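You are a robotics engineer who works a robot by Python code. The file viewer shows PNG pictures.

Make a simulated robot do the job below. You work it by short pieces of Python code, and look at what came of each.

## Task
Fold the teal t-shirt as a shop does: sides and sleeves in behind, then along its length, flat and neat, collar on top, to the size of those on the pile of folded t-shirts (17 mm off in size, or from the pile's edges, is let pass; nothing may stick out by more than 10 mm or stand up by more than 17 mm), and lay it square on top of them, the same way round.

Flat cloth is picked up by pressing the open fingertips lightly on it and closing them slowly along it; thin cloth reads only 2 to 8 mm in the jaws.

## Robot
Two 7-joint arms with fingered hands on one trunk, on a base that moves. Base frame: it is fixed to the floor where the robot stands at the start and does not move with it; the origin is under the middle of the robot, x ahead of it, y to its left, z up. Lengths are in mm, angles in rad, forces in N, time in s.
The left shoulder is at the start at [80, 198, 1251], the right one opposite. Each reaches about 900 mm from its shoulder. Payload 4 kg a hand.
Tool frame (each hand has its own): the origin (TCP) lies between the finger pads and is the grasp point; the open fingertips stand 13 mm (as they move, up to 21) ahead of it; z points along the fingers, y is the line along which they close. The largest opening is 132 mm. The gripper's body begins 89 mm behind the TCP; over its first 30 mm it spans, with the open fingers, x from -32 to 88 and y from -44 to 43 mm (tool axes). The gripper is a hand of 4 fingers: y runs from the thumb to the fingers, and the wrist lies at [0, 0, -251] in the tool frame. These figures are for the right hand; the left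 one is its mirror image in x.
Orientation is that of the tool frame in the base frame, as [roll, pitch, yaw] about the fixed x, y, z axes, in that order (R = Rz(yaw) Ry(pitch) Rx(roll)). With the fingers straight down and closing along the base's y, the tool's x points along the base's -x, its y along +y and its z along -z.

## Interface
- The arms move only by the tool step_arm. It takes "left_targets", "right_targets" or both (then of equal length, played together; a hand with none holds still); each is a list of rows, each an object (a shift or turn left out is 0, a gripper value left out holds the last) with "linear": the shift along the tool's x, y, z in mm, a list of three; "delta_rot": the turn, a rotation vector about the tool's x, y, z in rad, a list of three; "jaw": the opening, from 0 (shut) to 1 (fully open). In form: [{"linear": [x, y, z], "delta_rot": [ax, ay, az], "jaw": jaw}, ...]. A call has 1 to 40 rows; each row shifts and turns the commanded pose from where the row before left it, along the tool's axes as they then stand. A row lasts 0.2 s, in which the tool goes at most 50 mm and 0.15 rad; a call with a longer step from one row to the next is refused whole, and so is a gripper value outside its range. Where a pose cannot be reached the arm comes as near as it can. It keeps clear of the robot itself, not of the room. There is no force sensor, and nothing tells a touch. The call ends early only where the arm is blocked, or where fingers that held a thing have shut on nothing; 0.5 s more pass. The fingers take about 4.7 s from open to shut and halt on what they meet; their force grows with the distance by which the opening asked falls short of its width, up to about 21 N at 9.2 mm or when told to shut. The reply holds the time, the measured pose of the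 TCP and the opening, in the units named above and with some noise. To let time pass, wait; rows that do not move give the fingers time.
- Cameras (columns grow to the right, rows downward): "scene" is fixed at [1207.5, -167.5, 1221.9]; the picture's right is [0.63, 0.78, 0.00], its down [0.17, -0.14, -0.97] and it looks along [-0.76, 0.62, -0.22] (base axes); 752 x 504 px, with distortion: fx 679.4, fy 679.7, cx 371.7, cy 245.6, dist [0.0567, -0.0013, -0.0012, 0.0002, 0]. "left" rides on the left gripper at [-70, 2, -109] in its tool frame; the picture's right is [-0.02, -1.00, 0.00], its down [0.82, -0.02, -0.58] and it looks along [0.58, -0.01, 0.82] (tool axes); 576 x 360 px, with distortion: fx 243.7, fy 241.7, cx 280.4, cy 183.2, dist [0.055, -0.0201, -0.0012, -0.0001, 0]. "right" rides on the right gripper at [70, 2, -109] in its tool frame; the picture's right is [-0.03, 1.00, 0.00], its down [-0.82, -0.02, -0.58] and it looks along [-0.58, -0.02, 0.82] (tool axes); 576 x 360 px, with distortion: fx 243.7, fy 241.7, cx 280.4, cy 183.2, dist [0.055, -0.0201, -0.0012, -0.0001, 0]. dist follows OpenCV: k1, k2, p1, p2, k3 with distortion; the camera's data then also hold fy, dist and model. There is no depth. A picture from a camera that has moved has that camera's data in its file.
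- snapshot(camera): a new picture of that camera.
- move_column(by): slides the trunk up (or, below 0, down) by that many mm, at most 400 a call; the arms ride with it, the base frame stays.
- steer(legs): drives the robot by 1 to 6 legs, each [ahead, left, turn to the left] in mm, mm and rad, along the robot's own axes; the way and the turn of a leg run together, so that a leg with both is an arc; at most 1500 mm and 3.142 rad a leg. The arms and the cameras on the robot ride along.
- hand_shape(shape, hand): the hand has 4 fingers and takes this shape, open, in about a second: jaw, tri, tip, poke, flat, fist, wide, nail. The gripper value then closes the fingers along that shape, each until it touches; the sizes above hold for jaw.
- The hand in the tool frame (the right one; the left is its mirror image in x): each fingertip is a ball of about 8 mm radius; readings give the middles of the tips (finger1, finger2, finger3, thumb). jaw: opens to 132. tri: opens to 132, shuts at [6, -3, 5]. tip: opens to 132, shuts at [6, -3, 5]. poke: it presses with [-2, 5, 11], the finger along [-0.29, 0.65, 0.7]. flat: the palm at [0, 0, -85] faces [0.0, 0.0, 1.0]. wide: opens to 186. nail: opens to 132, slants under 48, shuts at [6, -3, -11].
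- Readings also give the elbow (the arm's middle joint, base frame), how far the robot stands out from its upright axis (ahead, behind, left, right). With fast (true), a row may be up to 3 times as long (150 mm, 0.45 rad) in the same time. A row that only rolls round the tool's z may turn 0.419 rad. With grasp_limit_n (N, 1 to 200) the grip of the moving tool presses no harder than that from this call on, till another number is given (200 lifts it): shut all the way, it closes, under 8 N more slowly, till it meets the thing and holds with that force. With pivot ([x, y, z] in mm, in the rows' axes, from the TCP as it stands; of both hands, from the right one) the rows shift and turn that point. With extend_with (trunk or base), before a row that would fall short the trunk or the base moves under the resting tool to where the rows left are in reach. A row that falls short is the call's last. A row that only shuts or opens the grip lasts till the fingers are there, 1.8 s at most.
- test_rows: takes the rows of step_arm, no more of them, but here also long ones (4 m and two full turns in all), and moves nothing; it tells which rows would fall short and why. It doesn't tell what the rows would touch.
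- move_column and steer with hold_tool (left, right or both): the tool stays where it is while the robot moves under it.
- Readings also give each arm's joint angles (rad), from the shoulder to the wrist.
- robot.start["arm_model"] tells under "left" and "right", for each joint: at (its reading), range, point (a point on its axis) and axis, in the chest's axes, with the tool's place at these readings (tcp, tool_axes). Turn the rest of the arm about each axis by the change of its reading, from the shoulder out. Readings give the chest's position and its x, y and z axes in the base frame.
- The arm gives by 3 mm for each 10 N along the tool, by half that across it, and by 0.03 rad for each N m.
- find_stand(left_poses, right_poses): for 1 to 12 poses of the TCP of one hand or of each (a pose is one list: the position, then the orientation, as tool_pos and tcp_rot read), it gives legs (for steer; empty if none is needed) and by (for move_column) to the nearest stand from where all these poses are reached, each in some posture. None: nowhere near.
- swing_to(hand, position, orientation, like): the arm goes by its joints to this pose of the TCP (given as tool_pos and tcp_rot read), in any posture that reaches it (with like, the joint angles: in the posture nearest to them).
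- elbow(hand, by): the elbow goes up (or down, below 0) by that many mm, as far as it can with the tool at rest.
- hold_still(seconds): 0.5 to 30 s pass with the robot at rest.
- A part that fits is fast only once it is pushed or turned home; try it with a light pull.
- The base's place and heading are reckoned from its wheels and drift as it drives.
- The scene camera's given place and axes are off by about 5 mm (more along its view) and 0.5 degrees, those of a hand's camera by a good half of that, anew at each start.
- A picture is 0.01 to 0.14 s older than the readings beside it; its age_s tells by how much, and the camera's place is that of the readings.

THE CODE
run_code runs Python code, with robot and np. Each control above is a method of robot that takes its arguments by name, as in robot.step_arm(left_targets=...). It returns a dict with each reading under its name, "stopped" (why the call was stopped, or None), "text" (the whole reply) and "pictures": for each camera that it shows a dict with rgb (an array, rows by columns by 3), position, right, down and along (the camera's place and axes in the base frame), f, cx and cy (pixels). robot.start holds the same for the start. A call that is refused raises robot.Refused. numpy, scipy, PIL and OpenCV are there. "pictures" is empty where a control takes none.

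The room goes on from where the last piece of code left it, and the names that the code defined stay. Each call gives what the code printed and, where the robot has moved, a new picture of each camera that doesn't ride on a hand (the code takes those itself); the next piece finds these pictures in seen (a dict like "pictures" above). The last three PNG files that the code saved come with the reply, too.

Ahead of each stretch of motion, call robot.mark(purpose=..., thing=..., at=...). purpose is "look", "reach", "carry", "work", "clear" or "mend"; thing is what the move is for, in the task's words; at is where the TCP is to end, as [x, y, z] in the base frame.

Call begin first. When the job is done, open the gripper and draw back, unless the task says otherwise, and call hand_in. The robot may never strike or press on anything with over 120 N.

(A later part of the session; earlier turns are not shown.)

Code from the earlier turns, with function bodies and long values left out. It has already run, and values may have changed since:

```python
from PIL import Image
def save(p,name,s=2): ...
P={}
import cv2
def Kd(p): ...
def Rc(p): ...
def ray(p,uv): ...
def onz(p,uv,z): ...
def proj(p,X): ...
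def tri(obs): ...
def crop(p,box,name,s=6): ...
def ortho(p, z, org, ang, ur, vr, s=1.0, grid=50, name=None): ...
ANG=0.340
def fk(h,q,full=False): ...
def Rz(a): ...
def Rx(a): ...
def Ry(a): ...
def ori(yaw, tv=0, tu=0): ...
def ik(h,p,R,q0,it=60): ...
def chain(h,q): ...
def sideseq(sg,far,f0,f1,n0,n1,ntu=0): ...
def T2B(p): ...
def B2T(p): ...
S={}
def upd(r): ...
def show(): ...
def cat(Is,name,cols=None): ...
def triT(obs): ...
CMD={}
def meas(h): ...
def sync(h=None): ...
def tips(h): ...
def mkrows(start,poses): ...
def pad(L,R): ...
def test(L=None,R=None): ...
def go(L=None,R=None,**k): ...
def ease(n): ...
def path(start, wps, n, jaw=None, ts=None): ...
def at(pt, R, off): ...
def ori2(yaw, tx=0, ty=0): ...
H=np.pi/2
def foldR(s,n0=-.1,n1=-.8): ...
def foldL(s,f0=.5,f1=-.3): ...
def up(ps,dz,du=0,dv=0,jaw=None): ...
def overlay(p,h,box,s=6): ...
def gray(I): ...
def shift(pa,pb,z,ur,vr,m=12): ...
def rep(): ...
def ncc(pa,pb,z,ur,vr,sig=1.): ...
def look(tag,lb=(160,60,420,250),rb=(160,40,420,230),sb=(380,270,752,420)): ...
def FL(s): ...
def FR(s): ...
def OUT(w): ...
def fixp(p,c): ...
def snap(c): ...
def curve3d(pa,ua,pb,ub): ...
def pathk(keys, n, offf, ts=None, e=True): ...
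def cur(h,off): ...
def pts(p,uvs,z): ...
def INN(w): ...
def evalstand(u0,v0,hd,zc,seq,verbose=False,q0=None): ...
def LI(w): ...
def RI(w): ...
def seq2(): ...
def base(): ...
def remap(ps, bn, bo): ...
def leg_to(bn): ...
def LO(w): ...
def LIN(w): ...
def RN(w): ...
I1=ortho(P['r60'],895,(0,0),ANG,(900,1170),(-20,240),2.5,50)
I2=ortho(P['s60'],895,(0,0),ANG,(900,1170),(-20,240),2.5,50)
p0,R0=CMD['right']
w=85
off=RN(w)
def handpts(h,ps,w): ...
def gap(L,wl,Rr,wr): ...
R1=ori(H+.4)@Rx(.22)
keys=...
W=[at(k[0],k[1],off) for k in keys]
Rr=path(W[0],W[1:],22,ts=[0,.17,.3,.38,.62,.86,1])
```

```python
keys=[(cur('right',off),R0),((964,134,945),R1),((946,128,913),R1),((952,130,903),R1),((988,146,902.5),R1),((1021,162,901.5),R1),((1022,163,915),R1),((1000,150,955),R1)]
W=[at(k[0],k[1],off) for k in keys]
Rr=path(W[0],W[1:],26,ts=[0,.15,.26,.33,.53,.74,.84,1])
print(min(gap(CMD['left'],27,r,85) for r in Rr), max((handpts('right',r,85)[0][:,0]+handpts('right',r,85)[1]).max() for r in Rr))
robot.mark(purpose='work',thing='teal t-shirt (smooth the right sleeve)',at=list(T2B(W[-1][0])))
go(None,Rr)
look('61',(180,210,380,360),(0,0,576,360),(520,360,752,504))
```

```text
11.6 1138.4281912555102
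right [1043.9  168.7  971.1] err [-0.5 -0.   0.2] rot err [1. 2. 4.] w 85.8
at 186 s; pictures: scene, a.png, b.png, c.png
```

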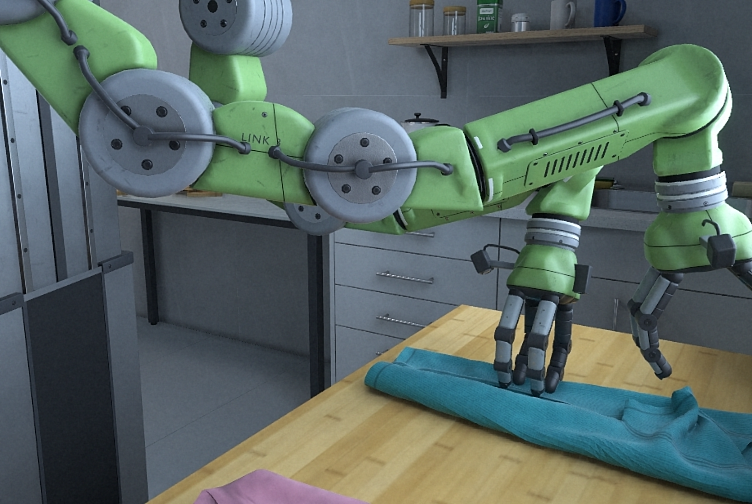

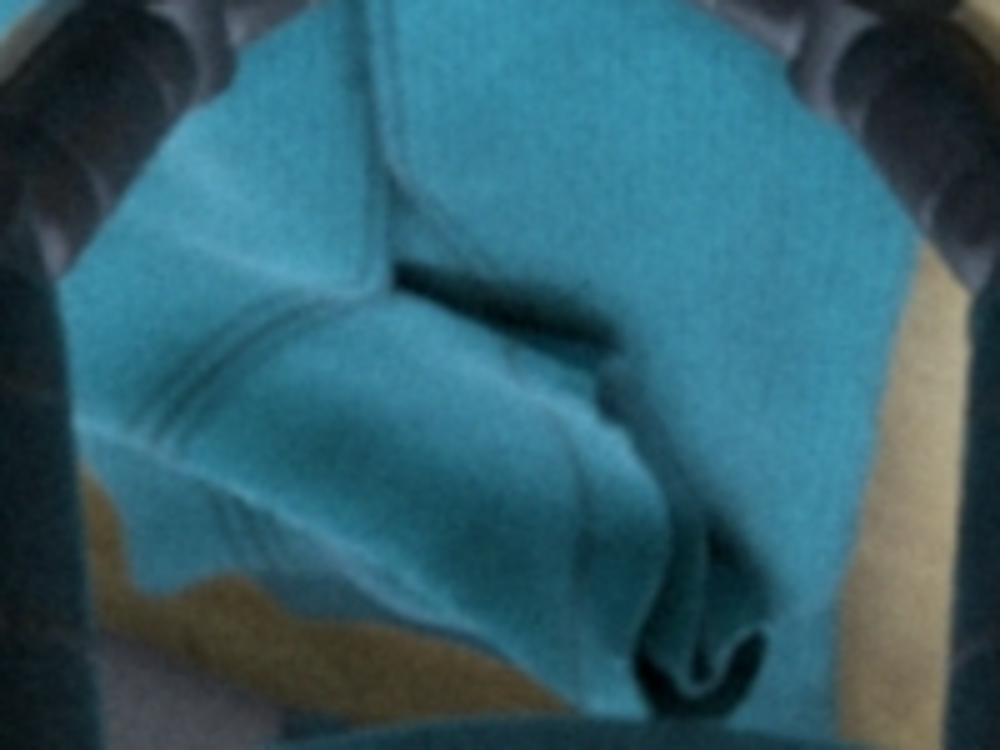

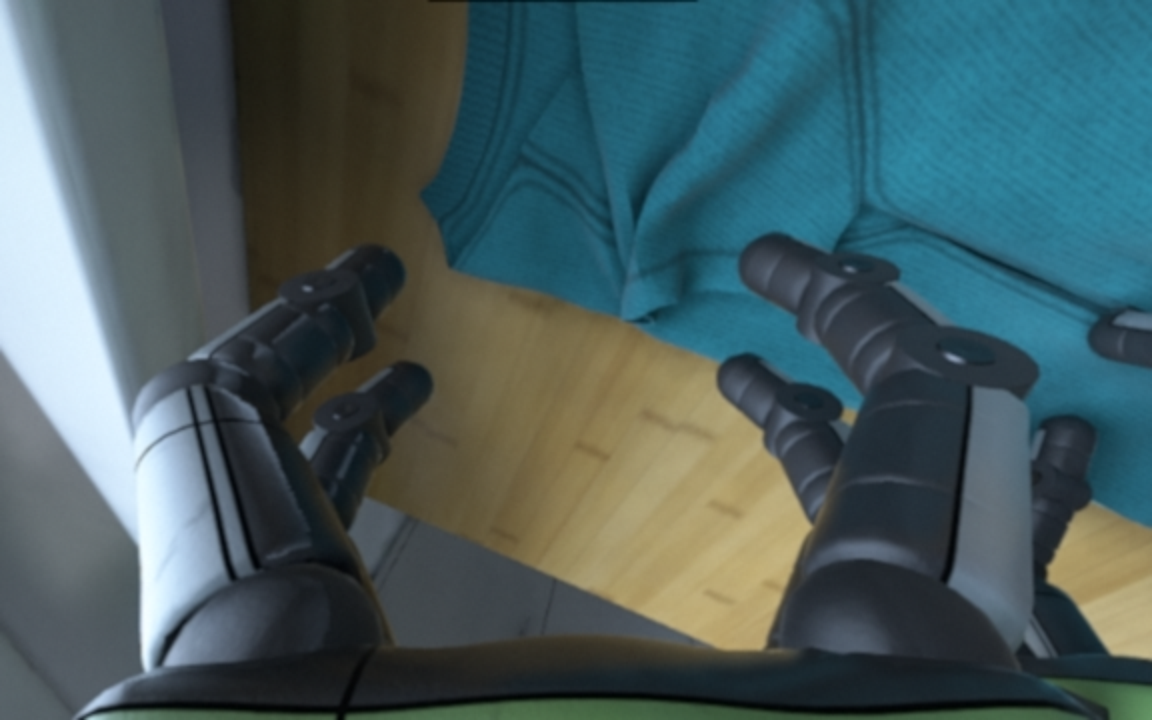

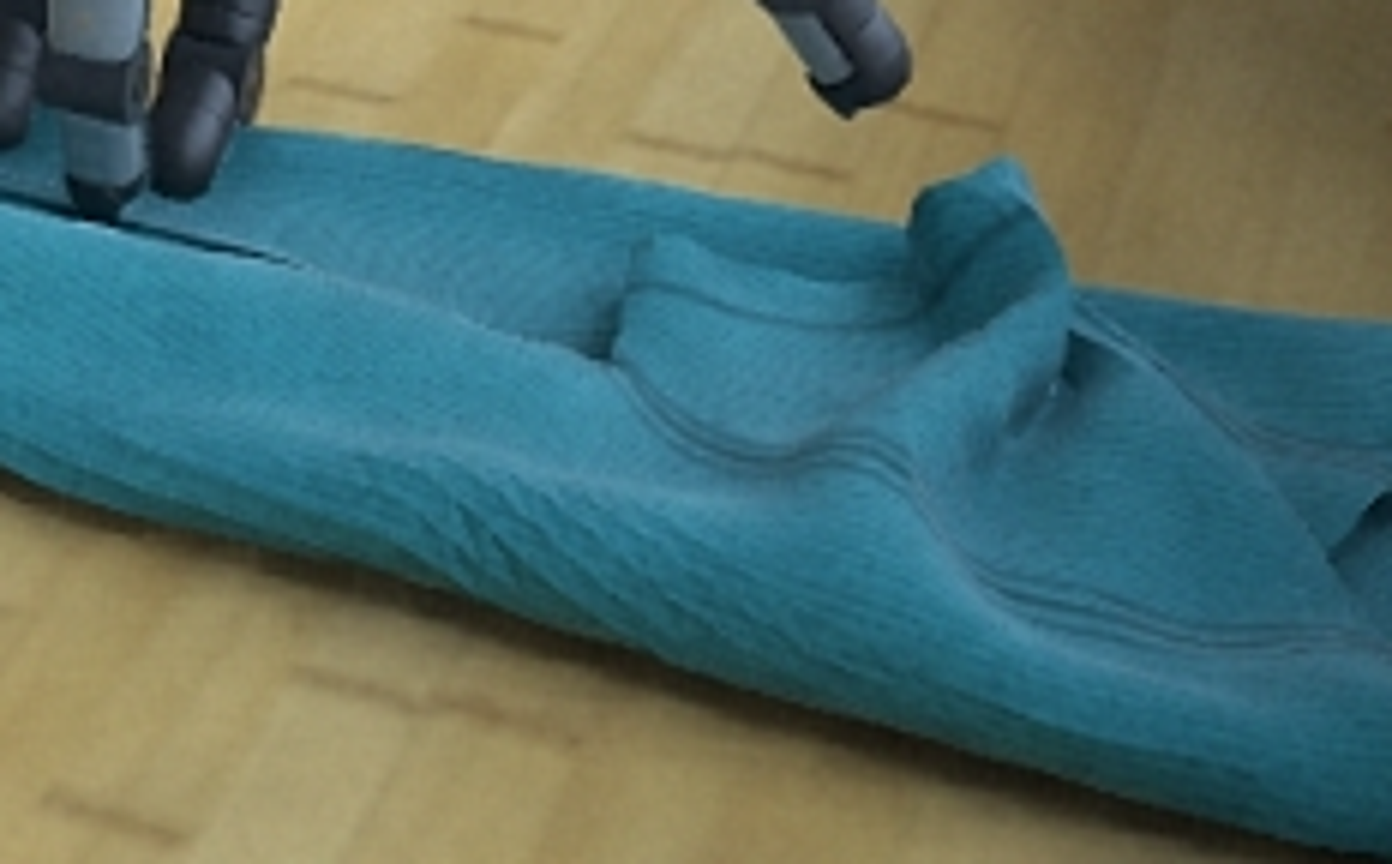

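```python
I1=ortho(P['r61'],895,(0,0),ANG,(660,1170),(-30,240),2,50)
I2=ortho(P['s61'],890,(0,0),ANG,(660,1170),(-30,240),2,50)
I3=ortho(P['l61'],895,(0,0),ANG,(660,1170),(-30,240),2,50)
cat([I1,I2,I3],'a.png',3)
crop(P['s61'],(340,330,752,504),'b.png',4)
crop(P['l61'],(0,0,576,360),'c.png',2)
print(list(P.keys()))
```

```text
['left', 'right', 'scene', 'right2', 'right3', 'left3', 'l4', 'r4', 'l5', 'r5', 'l6', 'r6', 'l7', 'r7', 's7', 'l8', 'r8', 's8', 'l9', 'r9', 's9', 'l10', 'r10', 's10', 'l11', 'r11', 's11', 's12a', 'r12a', 'l12', 'r12', 's12', 'l13', 'r13', 's13', 'l14', 'r14', 's14', 'l15', 'r15', 's15', 'l16', 'r16', 's16', 'l17', 'r17', 's17', 'l18', 'r18', 's18', 'l19', 'r19', 's19', 'l20', 'r20', 's20', 'l21', 'r21', 's21', 'l22', 'r22', 's22', 'l23', 'r23', 's23', 'l24', 'r24', 's24', 'l25', 'r25', 's25', 'l26', 'r26', 's26', 'l27', 'r27', 's27', 'l28', 'r28', 's28', 'l29', 'r29', 's29', 'l30', 'r30', 's30', 'l31', 'r31', 's31', 'l32', 'r32', 's32', 'r33a', 'l33', 'r33', 's33', 'l34', 'r34', 's34', 'l35', 'r35', 's35', 'l36', 'r36', 's36', 'l60', 'r60', 's60', 'l61', 'r61', 's61']
at 186 s; pictures: a.png, b.png, c.png
```

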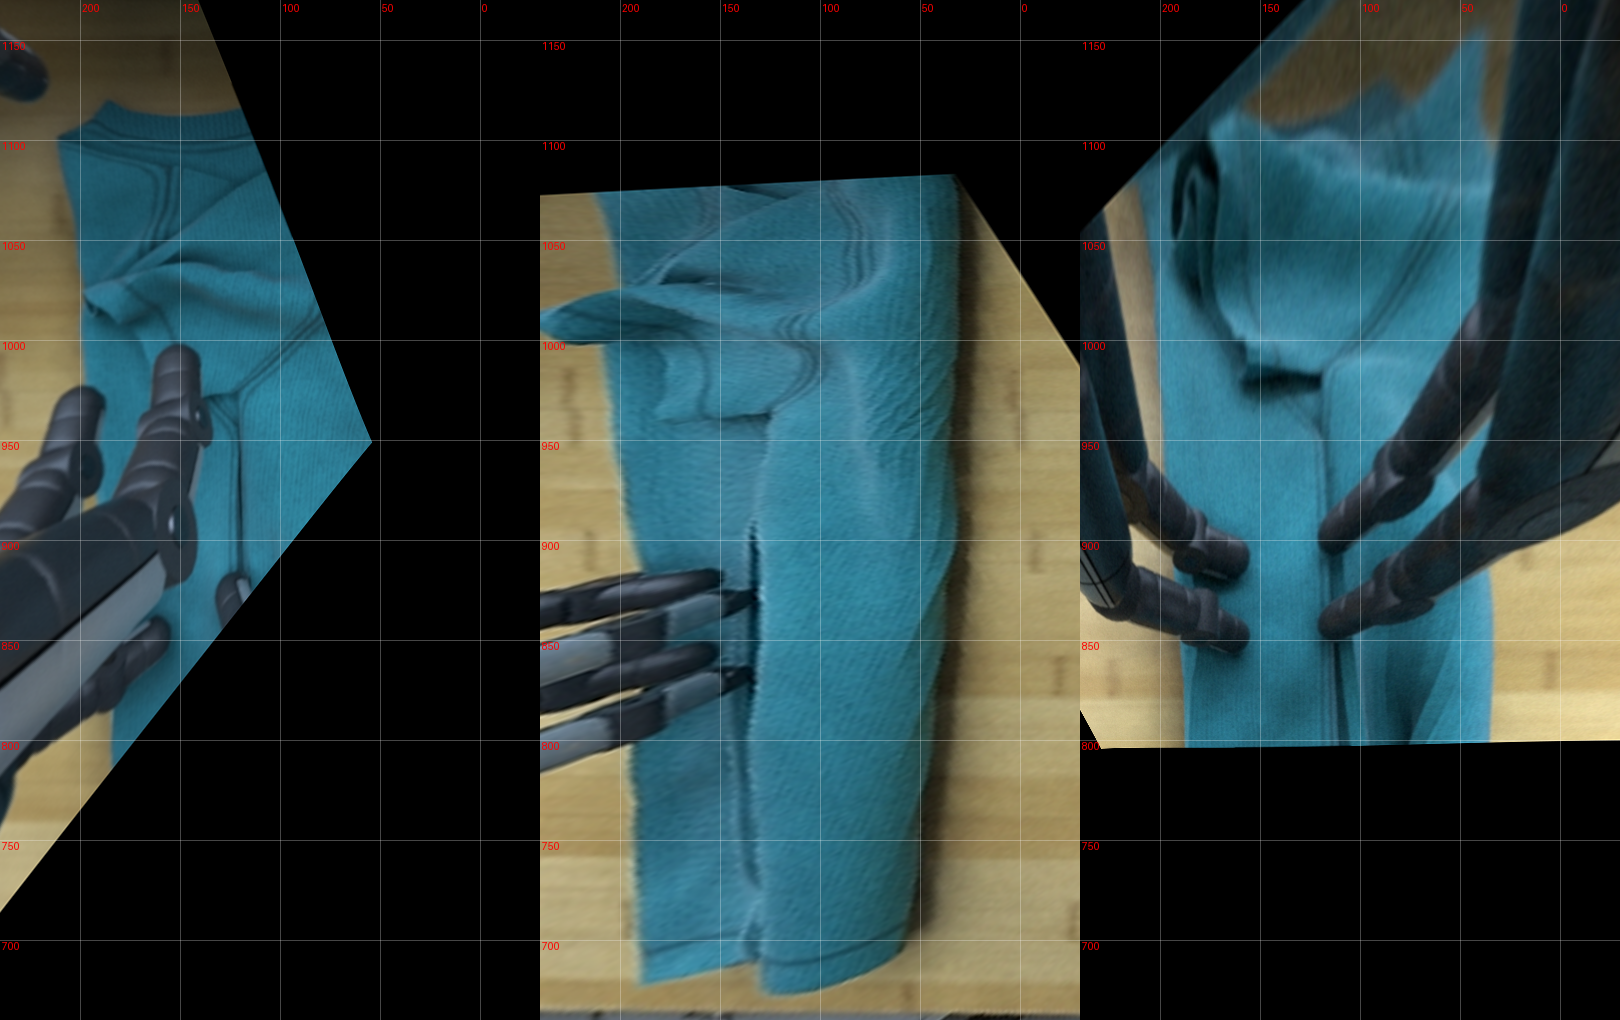

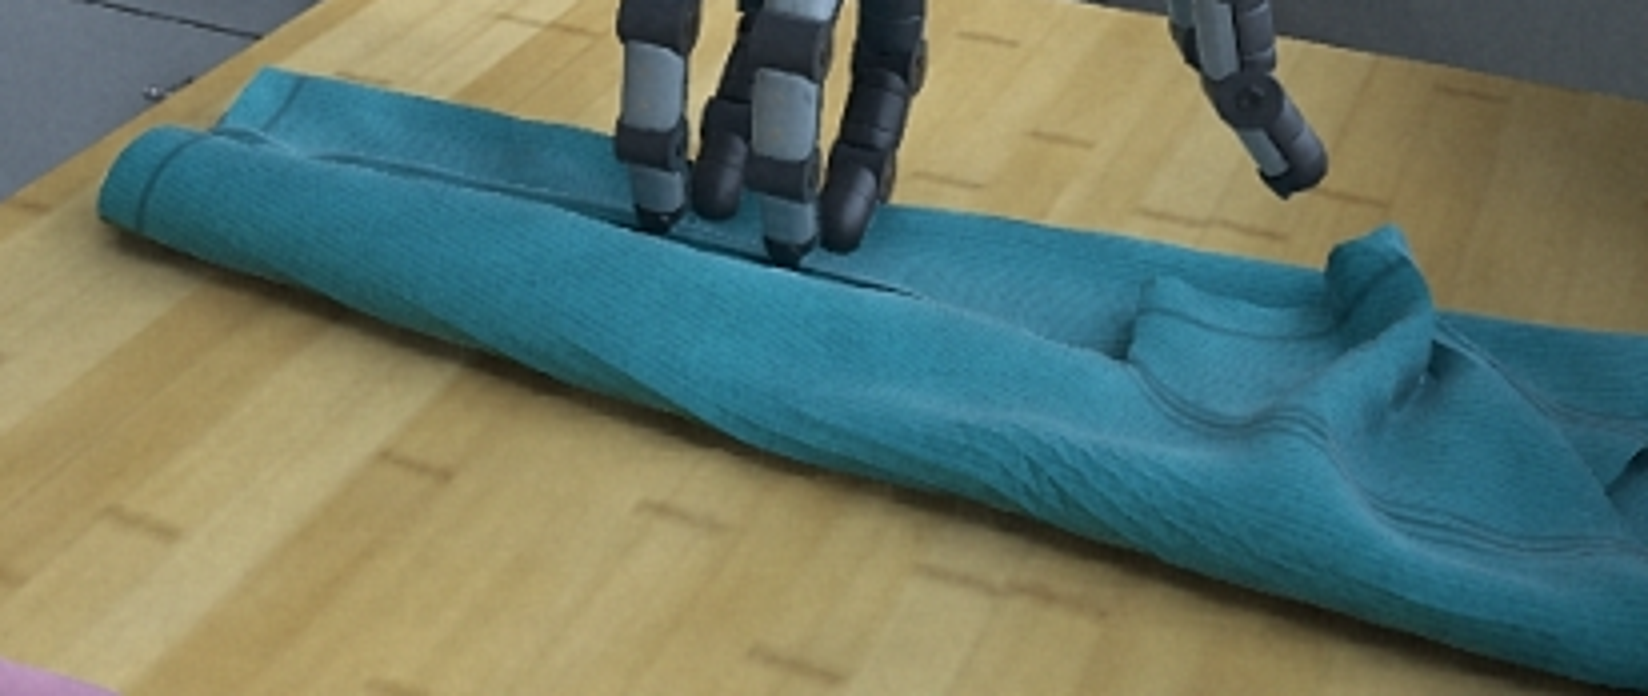

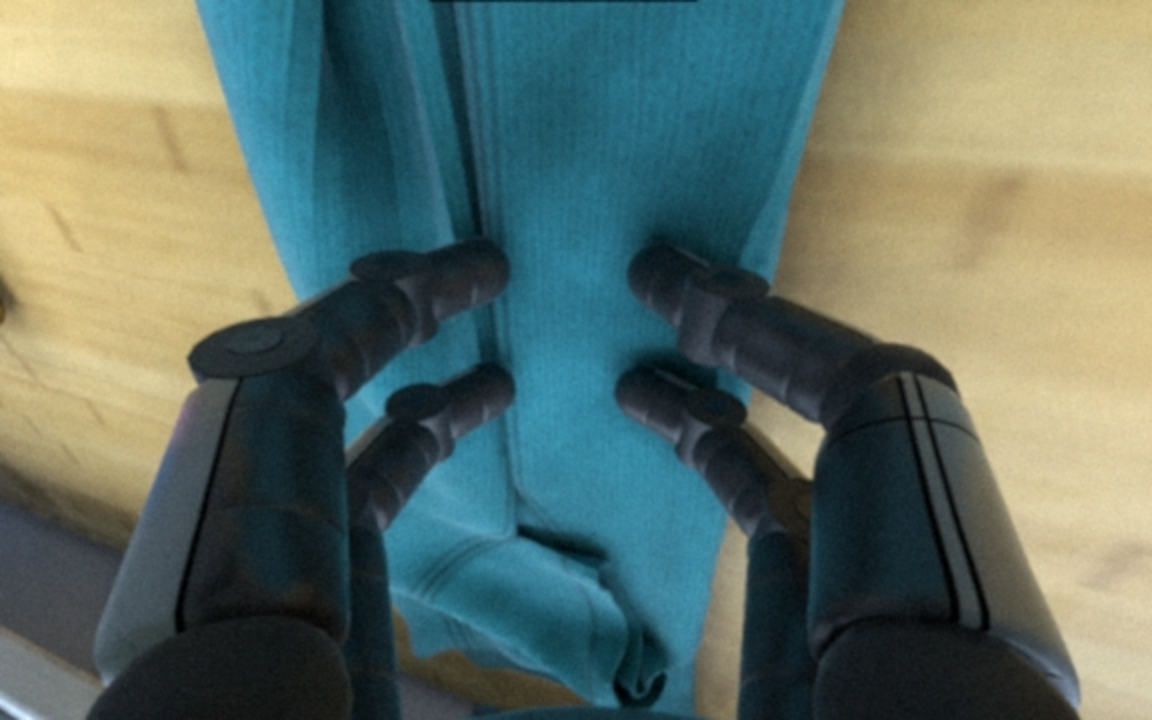

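```python
def enh(p,box,s,lo=1,hi=99):
    a=p['rgb'][box[1]:box[3],box[0]:box[2]].astype(float);g=a[...,1]*.5+a[...,2]*.5
    l,h=np.percentile(g,lo),np.percentile(g,hi);g=np.clip((g-l)/(h-l),0,1)*255
    return Image.fromarray(cv2.resize(g.astype(np.uint8),None,fx=s,fy=s,interpolation=cv2.INTER_CUBIC)).convert('RGB')
cat([enh(P['l60'],(50,0,280,170),4),enh(P['l61'],(50,0,280,170),4)],'a.png',2)
cat([enh(P['s60'],(325,335,600,470),5),enh(P['s61'],(325,335,600,470),5)],'b.png',1)
enh(P['r61'],(200,0,576,260),4).save('c.png')
```

```text
at 186 s; pictures: a.png, b.png, c.png
```

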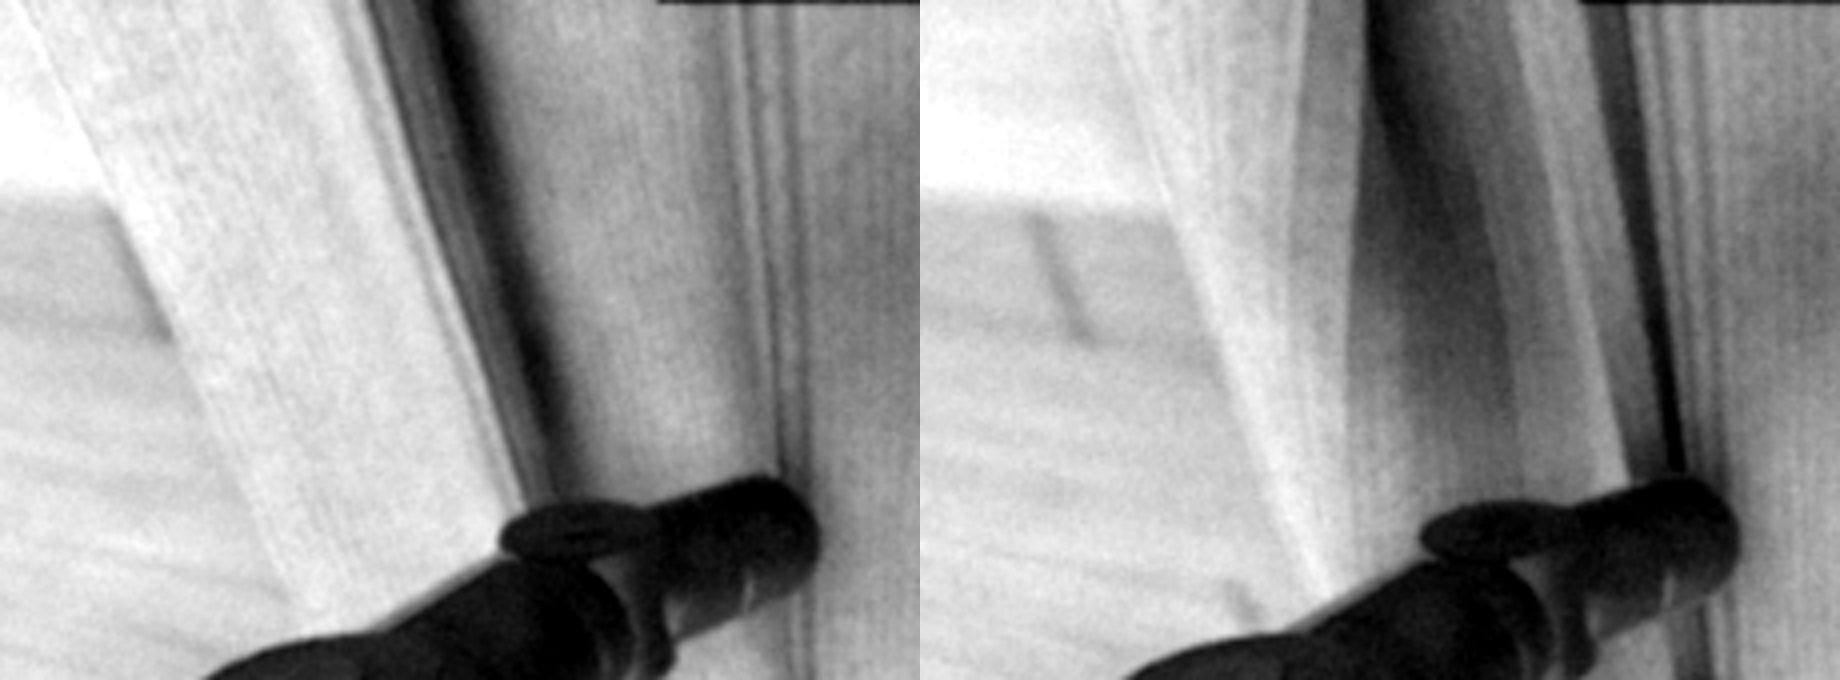

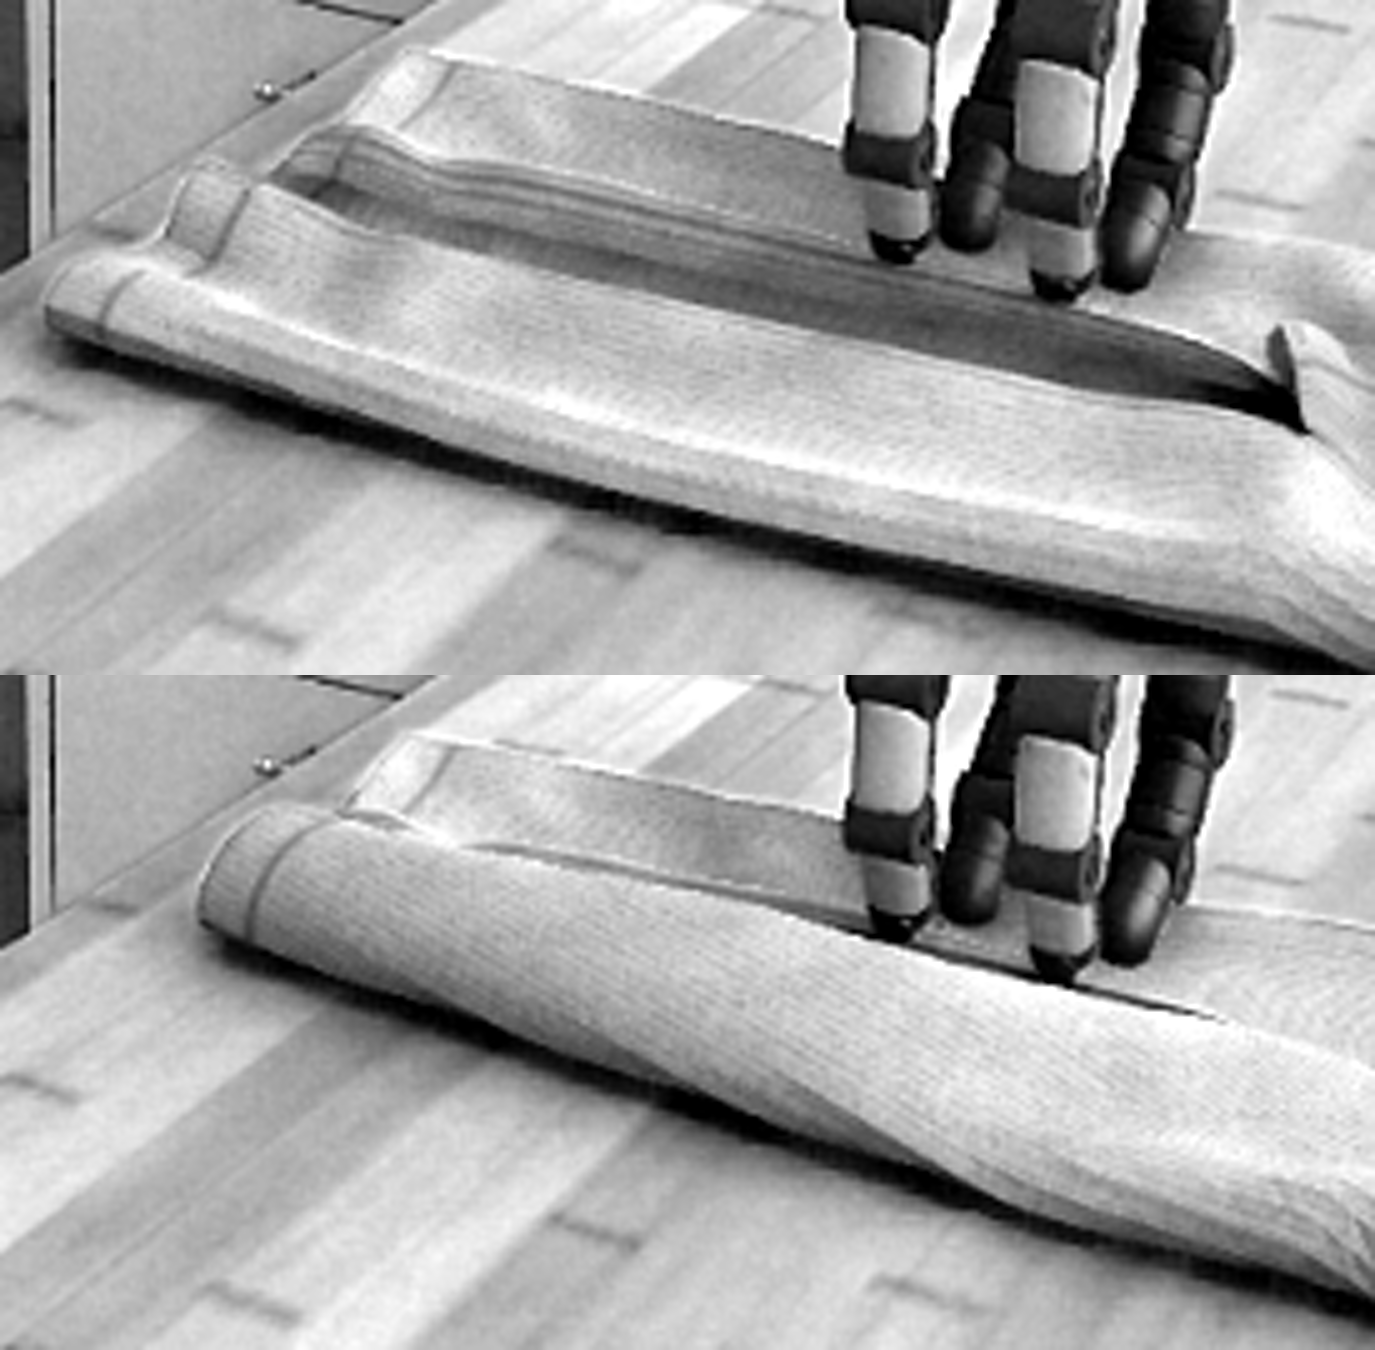

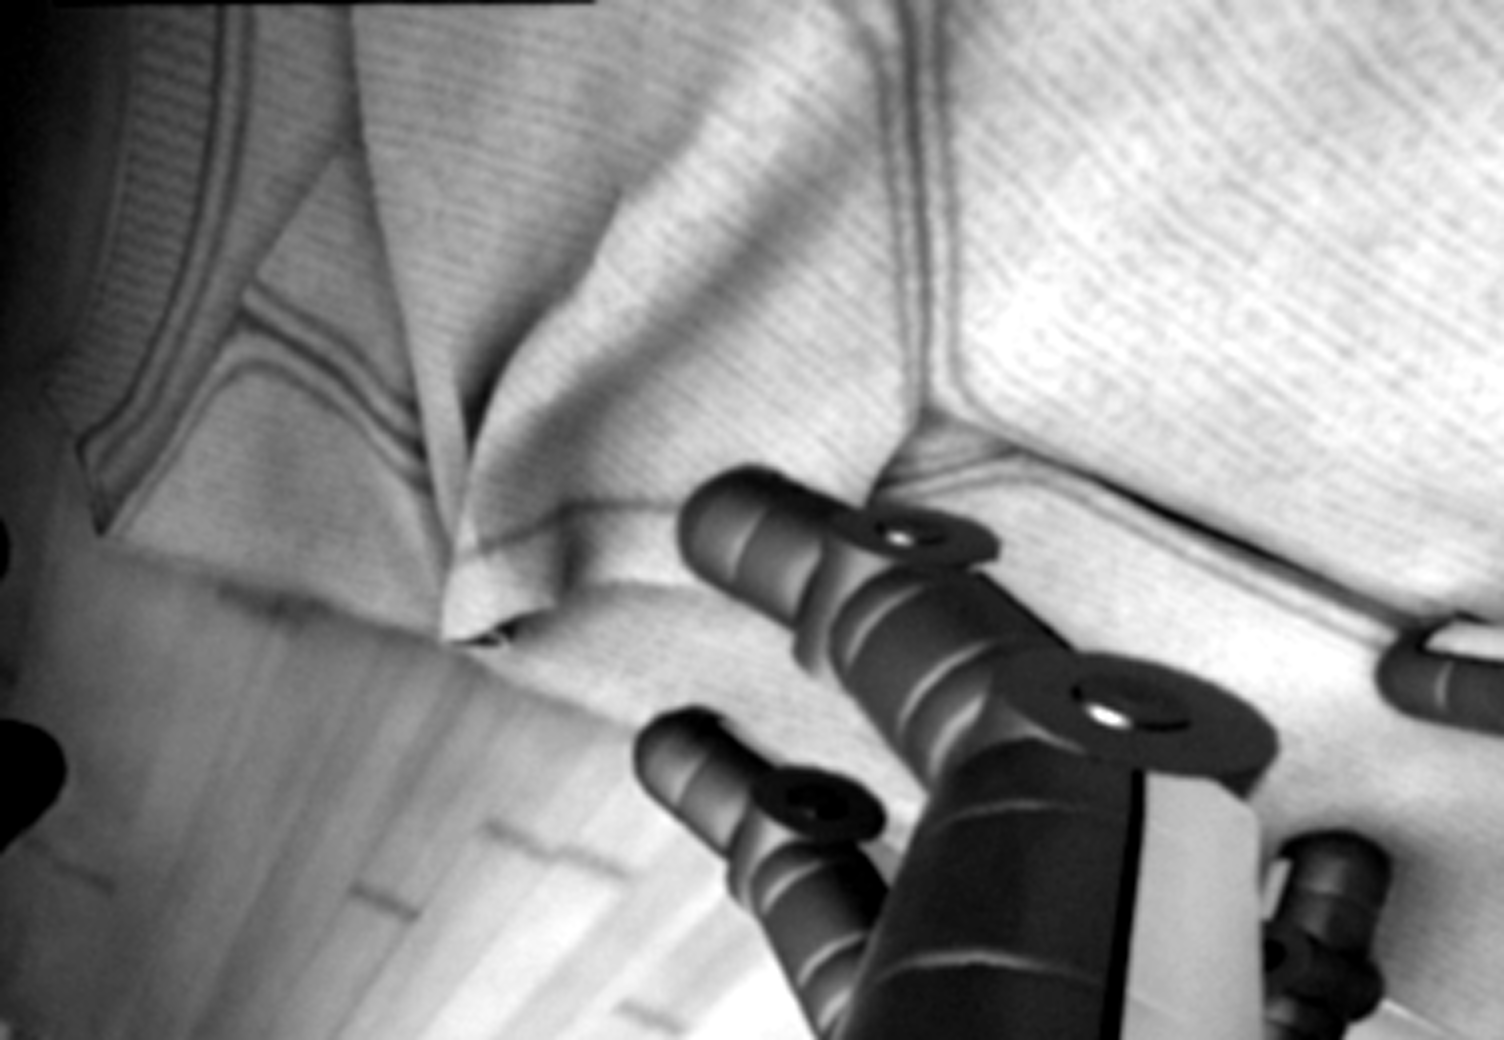

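```python
print(pts(P['s61'],[(365,378)],897),pts(P['s60'],[(334,395)],890))
p0,R0=CMD['right'];w=40
R2=ori(0,-.4)
c0=cur('right',INN(85))
keys=[(c0,R0,85),((985,60,985),ori(H-.1,-.1),70),((870,10,985),ori(.7,-.3),50),((790,60,950),ori(.1,-.4),w),((778,88,920),R2,w),((778,90,899),R2,w)]
Rr=pathk(keys,26,INN,ts=[0,.22,.5,.76,.89,1])
test(None,Rr)
print([gap(CMD['left'],27,r,r[2]) for r in Rr], max((handpts('right',r,r[2])[0][:,0]+handpts('right',r,r[2])[1]).max() for r in Rr))
print([round((handpts('right',r,r[2])[0][:,2]-handpts('right',r,r[2])[1]).min()) for r in Rr])
```

```text
[[694.2  61. ]] [[680.5  17.6]]
every row is in reach
right fingertips at the last pose, as now bent (base frame): [[662.0, 407.0, 930.0], [696.0, 419.0, 930.0], [727.0, 332.0, 890.0], [692.0, 319.0, 890.0]]
[np.float64(42.6), np.float64(31.5), np.float64(24.0), np.float64(23.1), np.float64(17.8), np.float64(16.6), np.float64(14.4), np.float64(14.9), np.float64(20.3), np.float64(27.6), np.float64(29.4), np.float64(32.3), np.float64(34.6), np.float64(34.1), np.float64(31.1), np.float64(28.4), np.float64(27.5), np.float64(27.8), np.float64(21.4), np.float64(10.5), np.float64(3.0), np.float64(2.7), np.float64(5.2), np.float64(8.2), np.float64(11.2), np.float64(14.0)] 1105.7942605780747
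[948, 951, 955, 960, 964, 969, 972, 972, 971, 971, 971, 971, 971, 969, 964, 957, 950, 942, 934, 925, 916, 908, 902, 896, 892, 888]
at 186 s; pictures: scene
```

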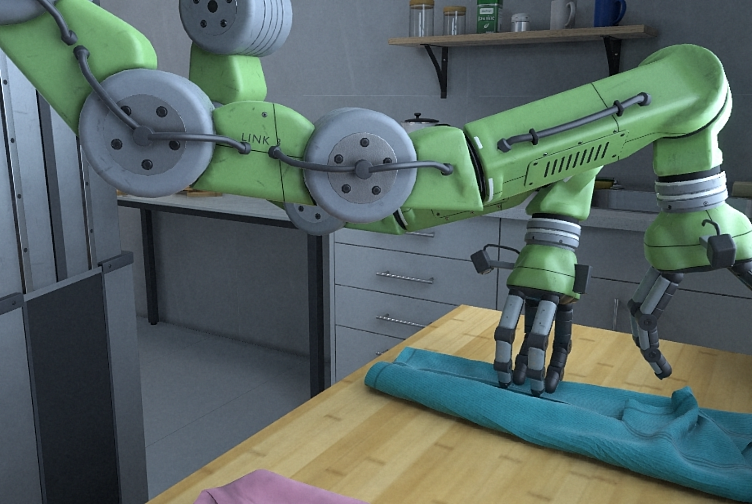

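```python
w=30
keys=[(c0,R0,85),((985,55,985),ori(H-.1,-.1),70),((865,0,985),ori(.7,-.3),48),((782,45,962),ori(.1,-.4),w),((768,72,935),R2,w)]
Rr=pathk(keys,22,INN,ts=[0,.26,.57,.85,1])
print(min(gap(CMD['left'],27,r,r[2]) for r in Rr))
r=robot.test_rows(**pad(None,Rr));print(r['text'][:60])
robot.mark(purpose='mend',thing='teal t-shirt (roll the right flap back out)',at=list(T2B(Rr[-1][0])))
go(None,Rr)
look('62',(0,0,576,360),(0,0,576,360),(325,300,752,504))
```

```text
17.7
every row is in reach
right fingertips at the last pose, as 
right [768.   91.4 948.4] err [-0.  -0.2  0.8] rot err [-3.  2.  4.] w 30.7
at 191 s; pictures: scene, a.png, b.png, c.png
```

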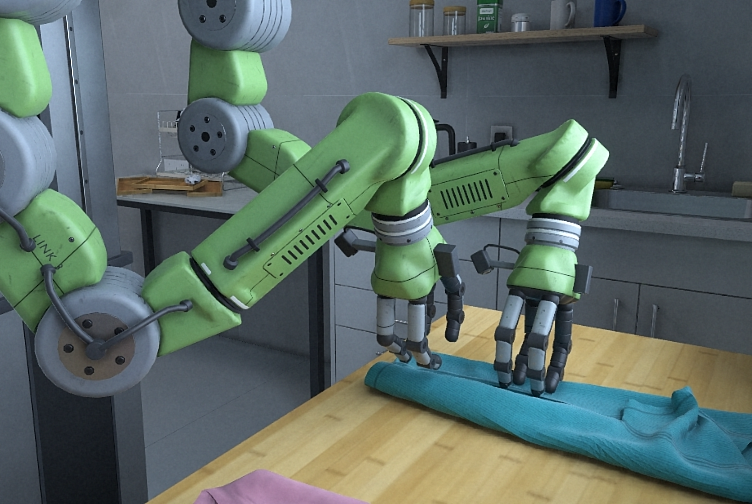

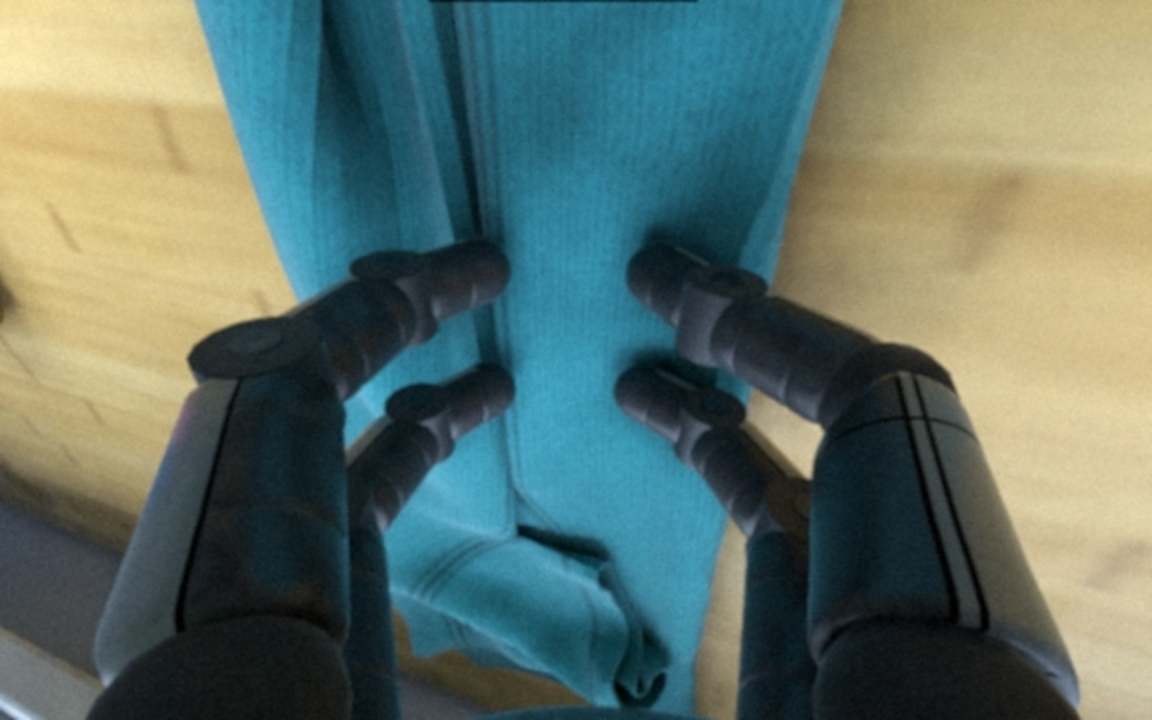

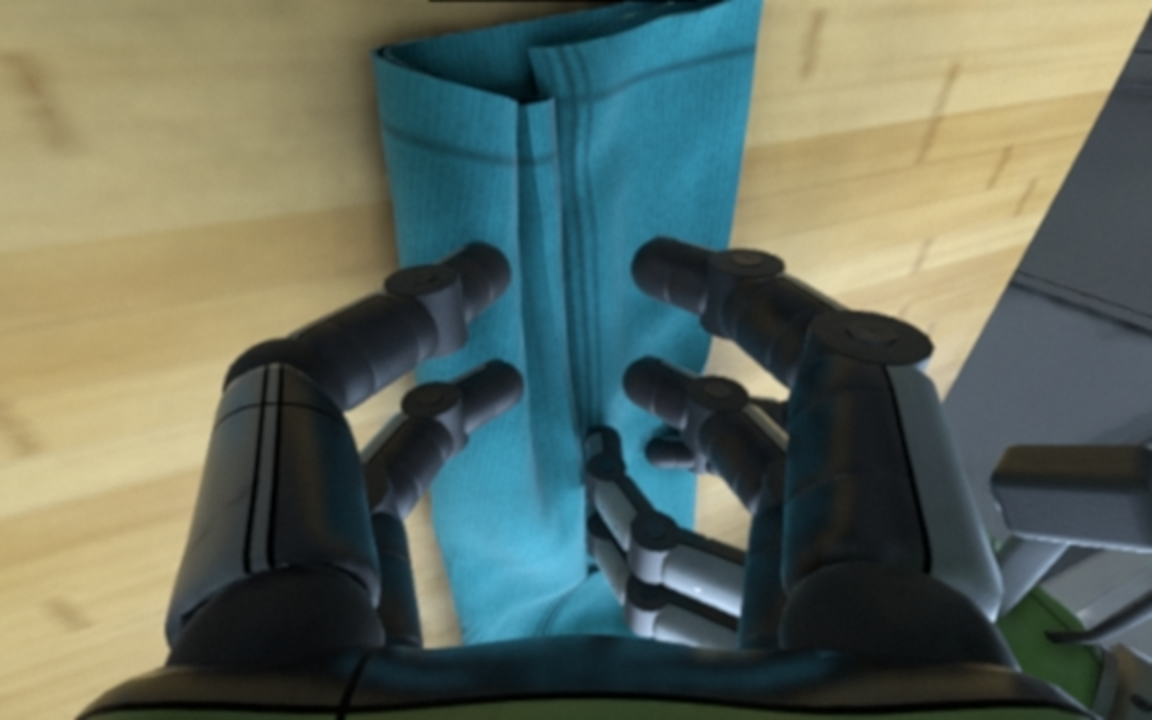

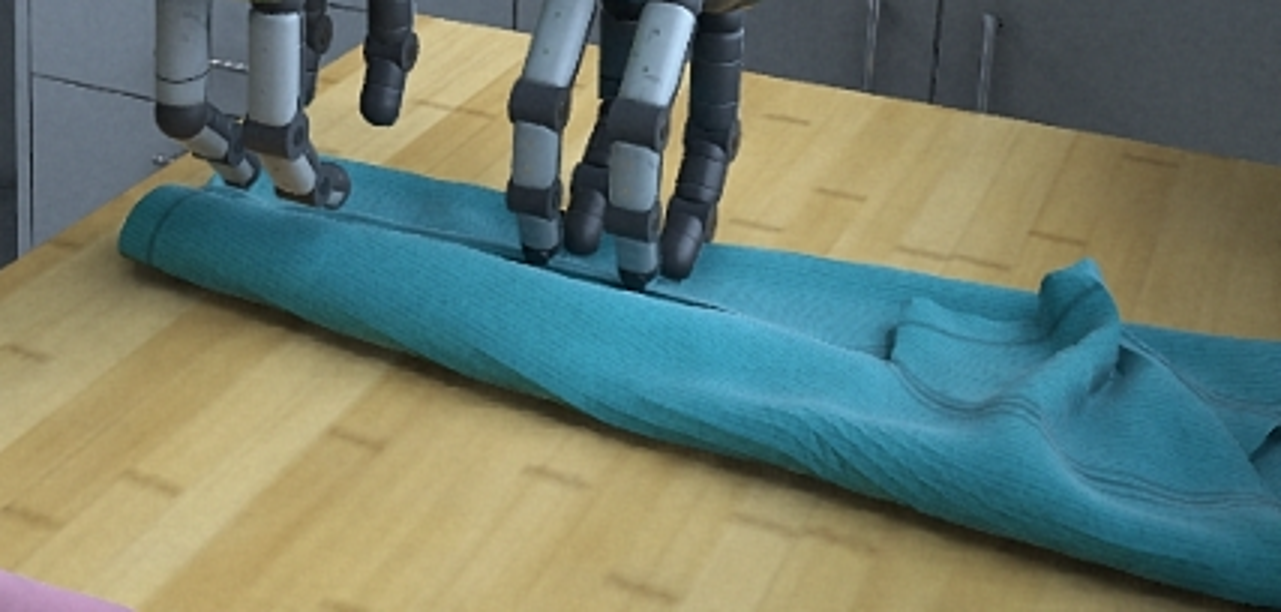

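```python
crop(P['r62'],(170,0,400,230),'a.png',5)
I1=ortho(P['r62'],890,(0,0),ANG,(660,900),(0,220),3,20)
I2=ortho(P['r62'],910,(0,0),ANG,(660,900),(0,220),3,20)
cat([I1,I2],'b.png',2)
print(triT([(P['r62'],(187,26)),(P['s62'],(365,379))]))
print(triT([(P['r62'],(259,50)),(P['s62'],(381,362))]))
print(B2T(P['r62']['position']))
```

```text
(array([701.3,  58.5, 898.8]), [4.7, 4.7])
(array([709.2,  86.7, 913.4]), [8.0, 8.0])
[ 699.3   47.9 1048.6]
at 191 s; pictures: a.png, b.png
```

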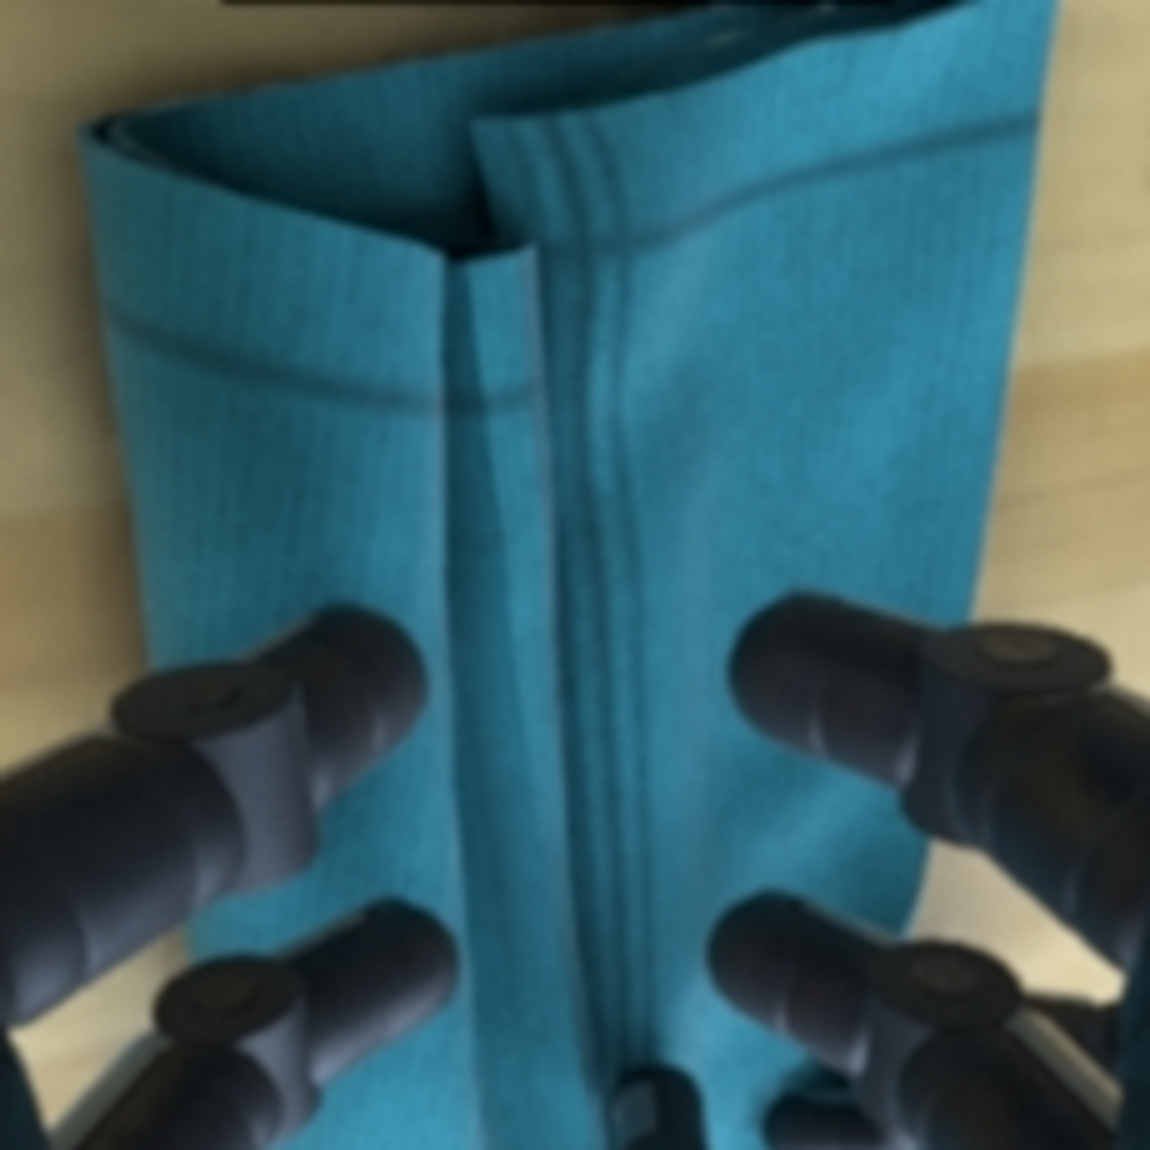

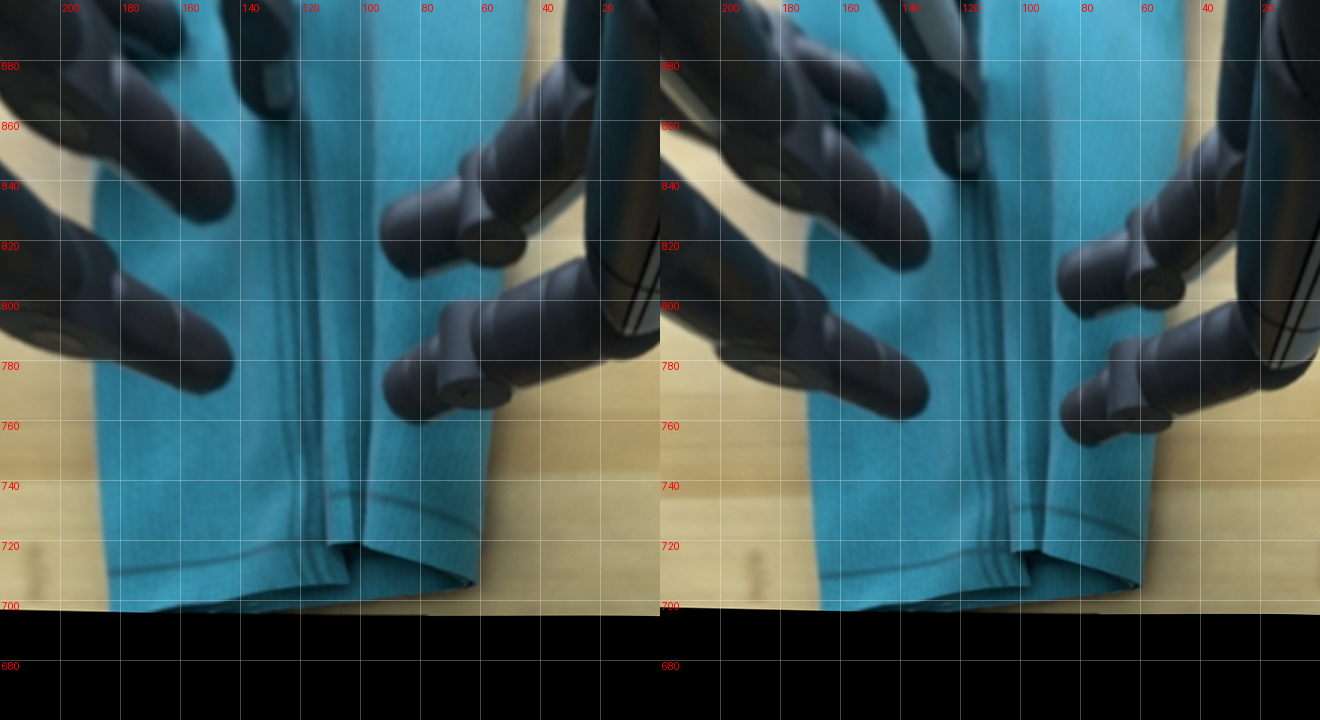

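```python
w=30;off=INN(w)
keys=[(cur('right',off),R2),((753,98,928),R2),((751,101,913),R2),((750,88,907),R2),((748,60,903),R2)]
W=[at(k[0],k[1],off) for k in keys]
Rr=path(W[0],W[1:],14,ts=[0,.25,.45,.65,1])
print(min(gap(CMD['left'],27,r,30) for r in Rr))
robot.mark(purpose='mend',thing='teal t-shirt (roll the right flap back out)',at=list(T2B(Rr[-1][0])))
go(None,Rr)
look('63',(0,0,576,360),(120,0,420,300),(325,300,752,504))
```

```text
8.3
right [747.8  79.1 916.4] err [-0.2 -0.6  0.8] rot err [-3.  2.  6.] w 30.7
at 195 s; pictures: scene, a.png, b.png, c.png
```

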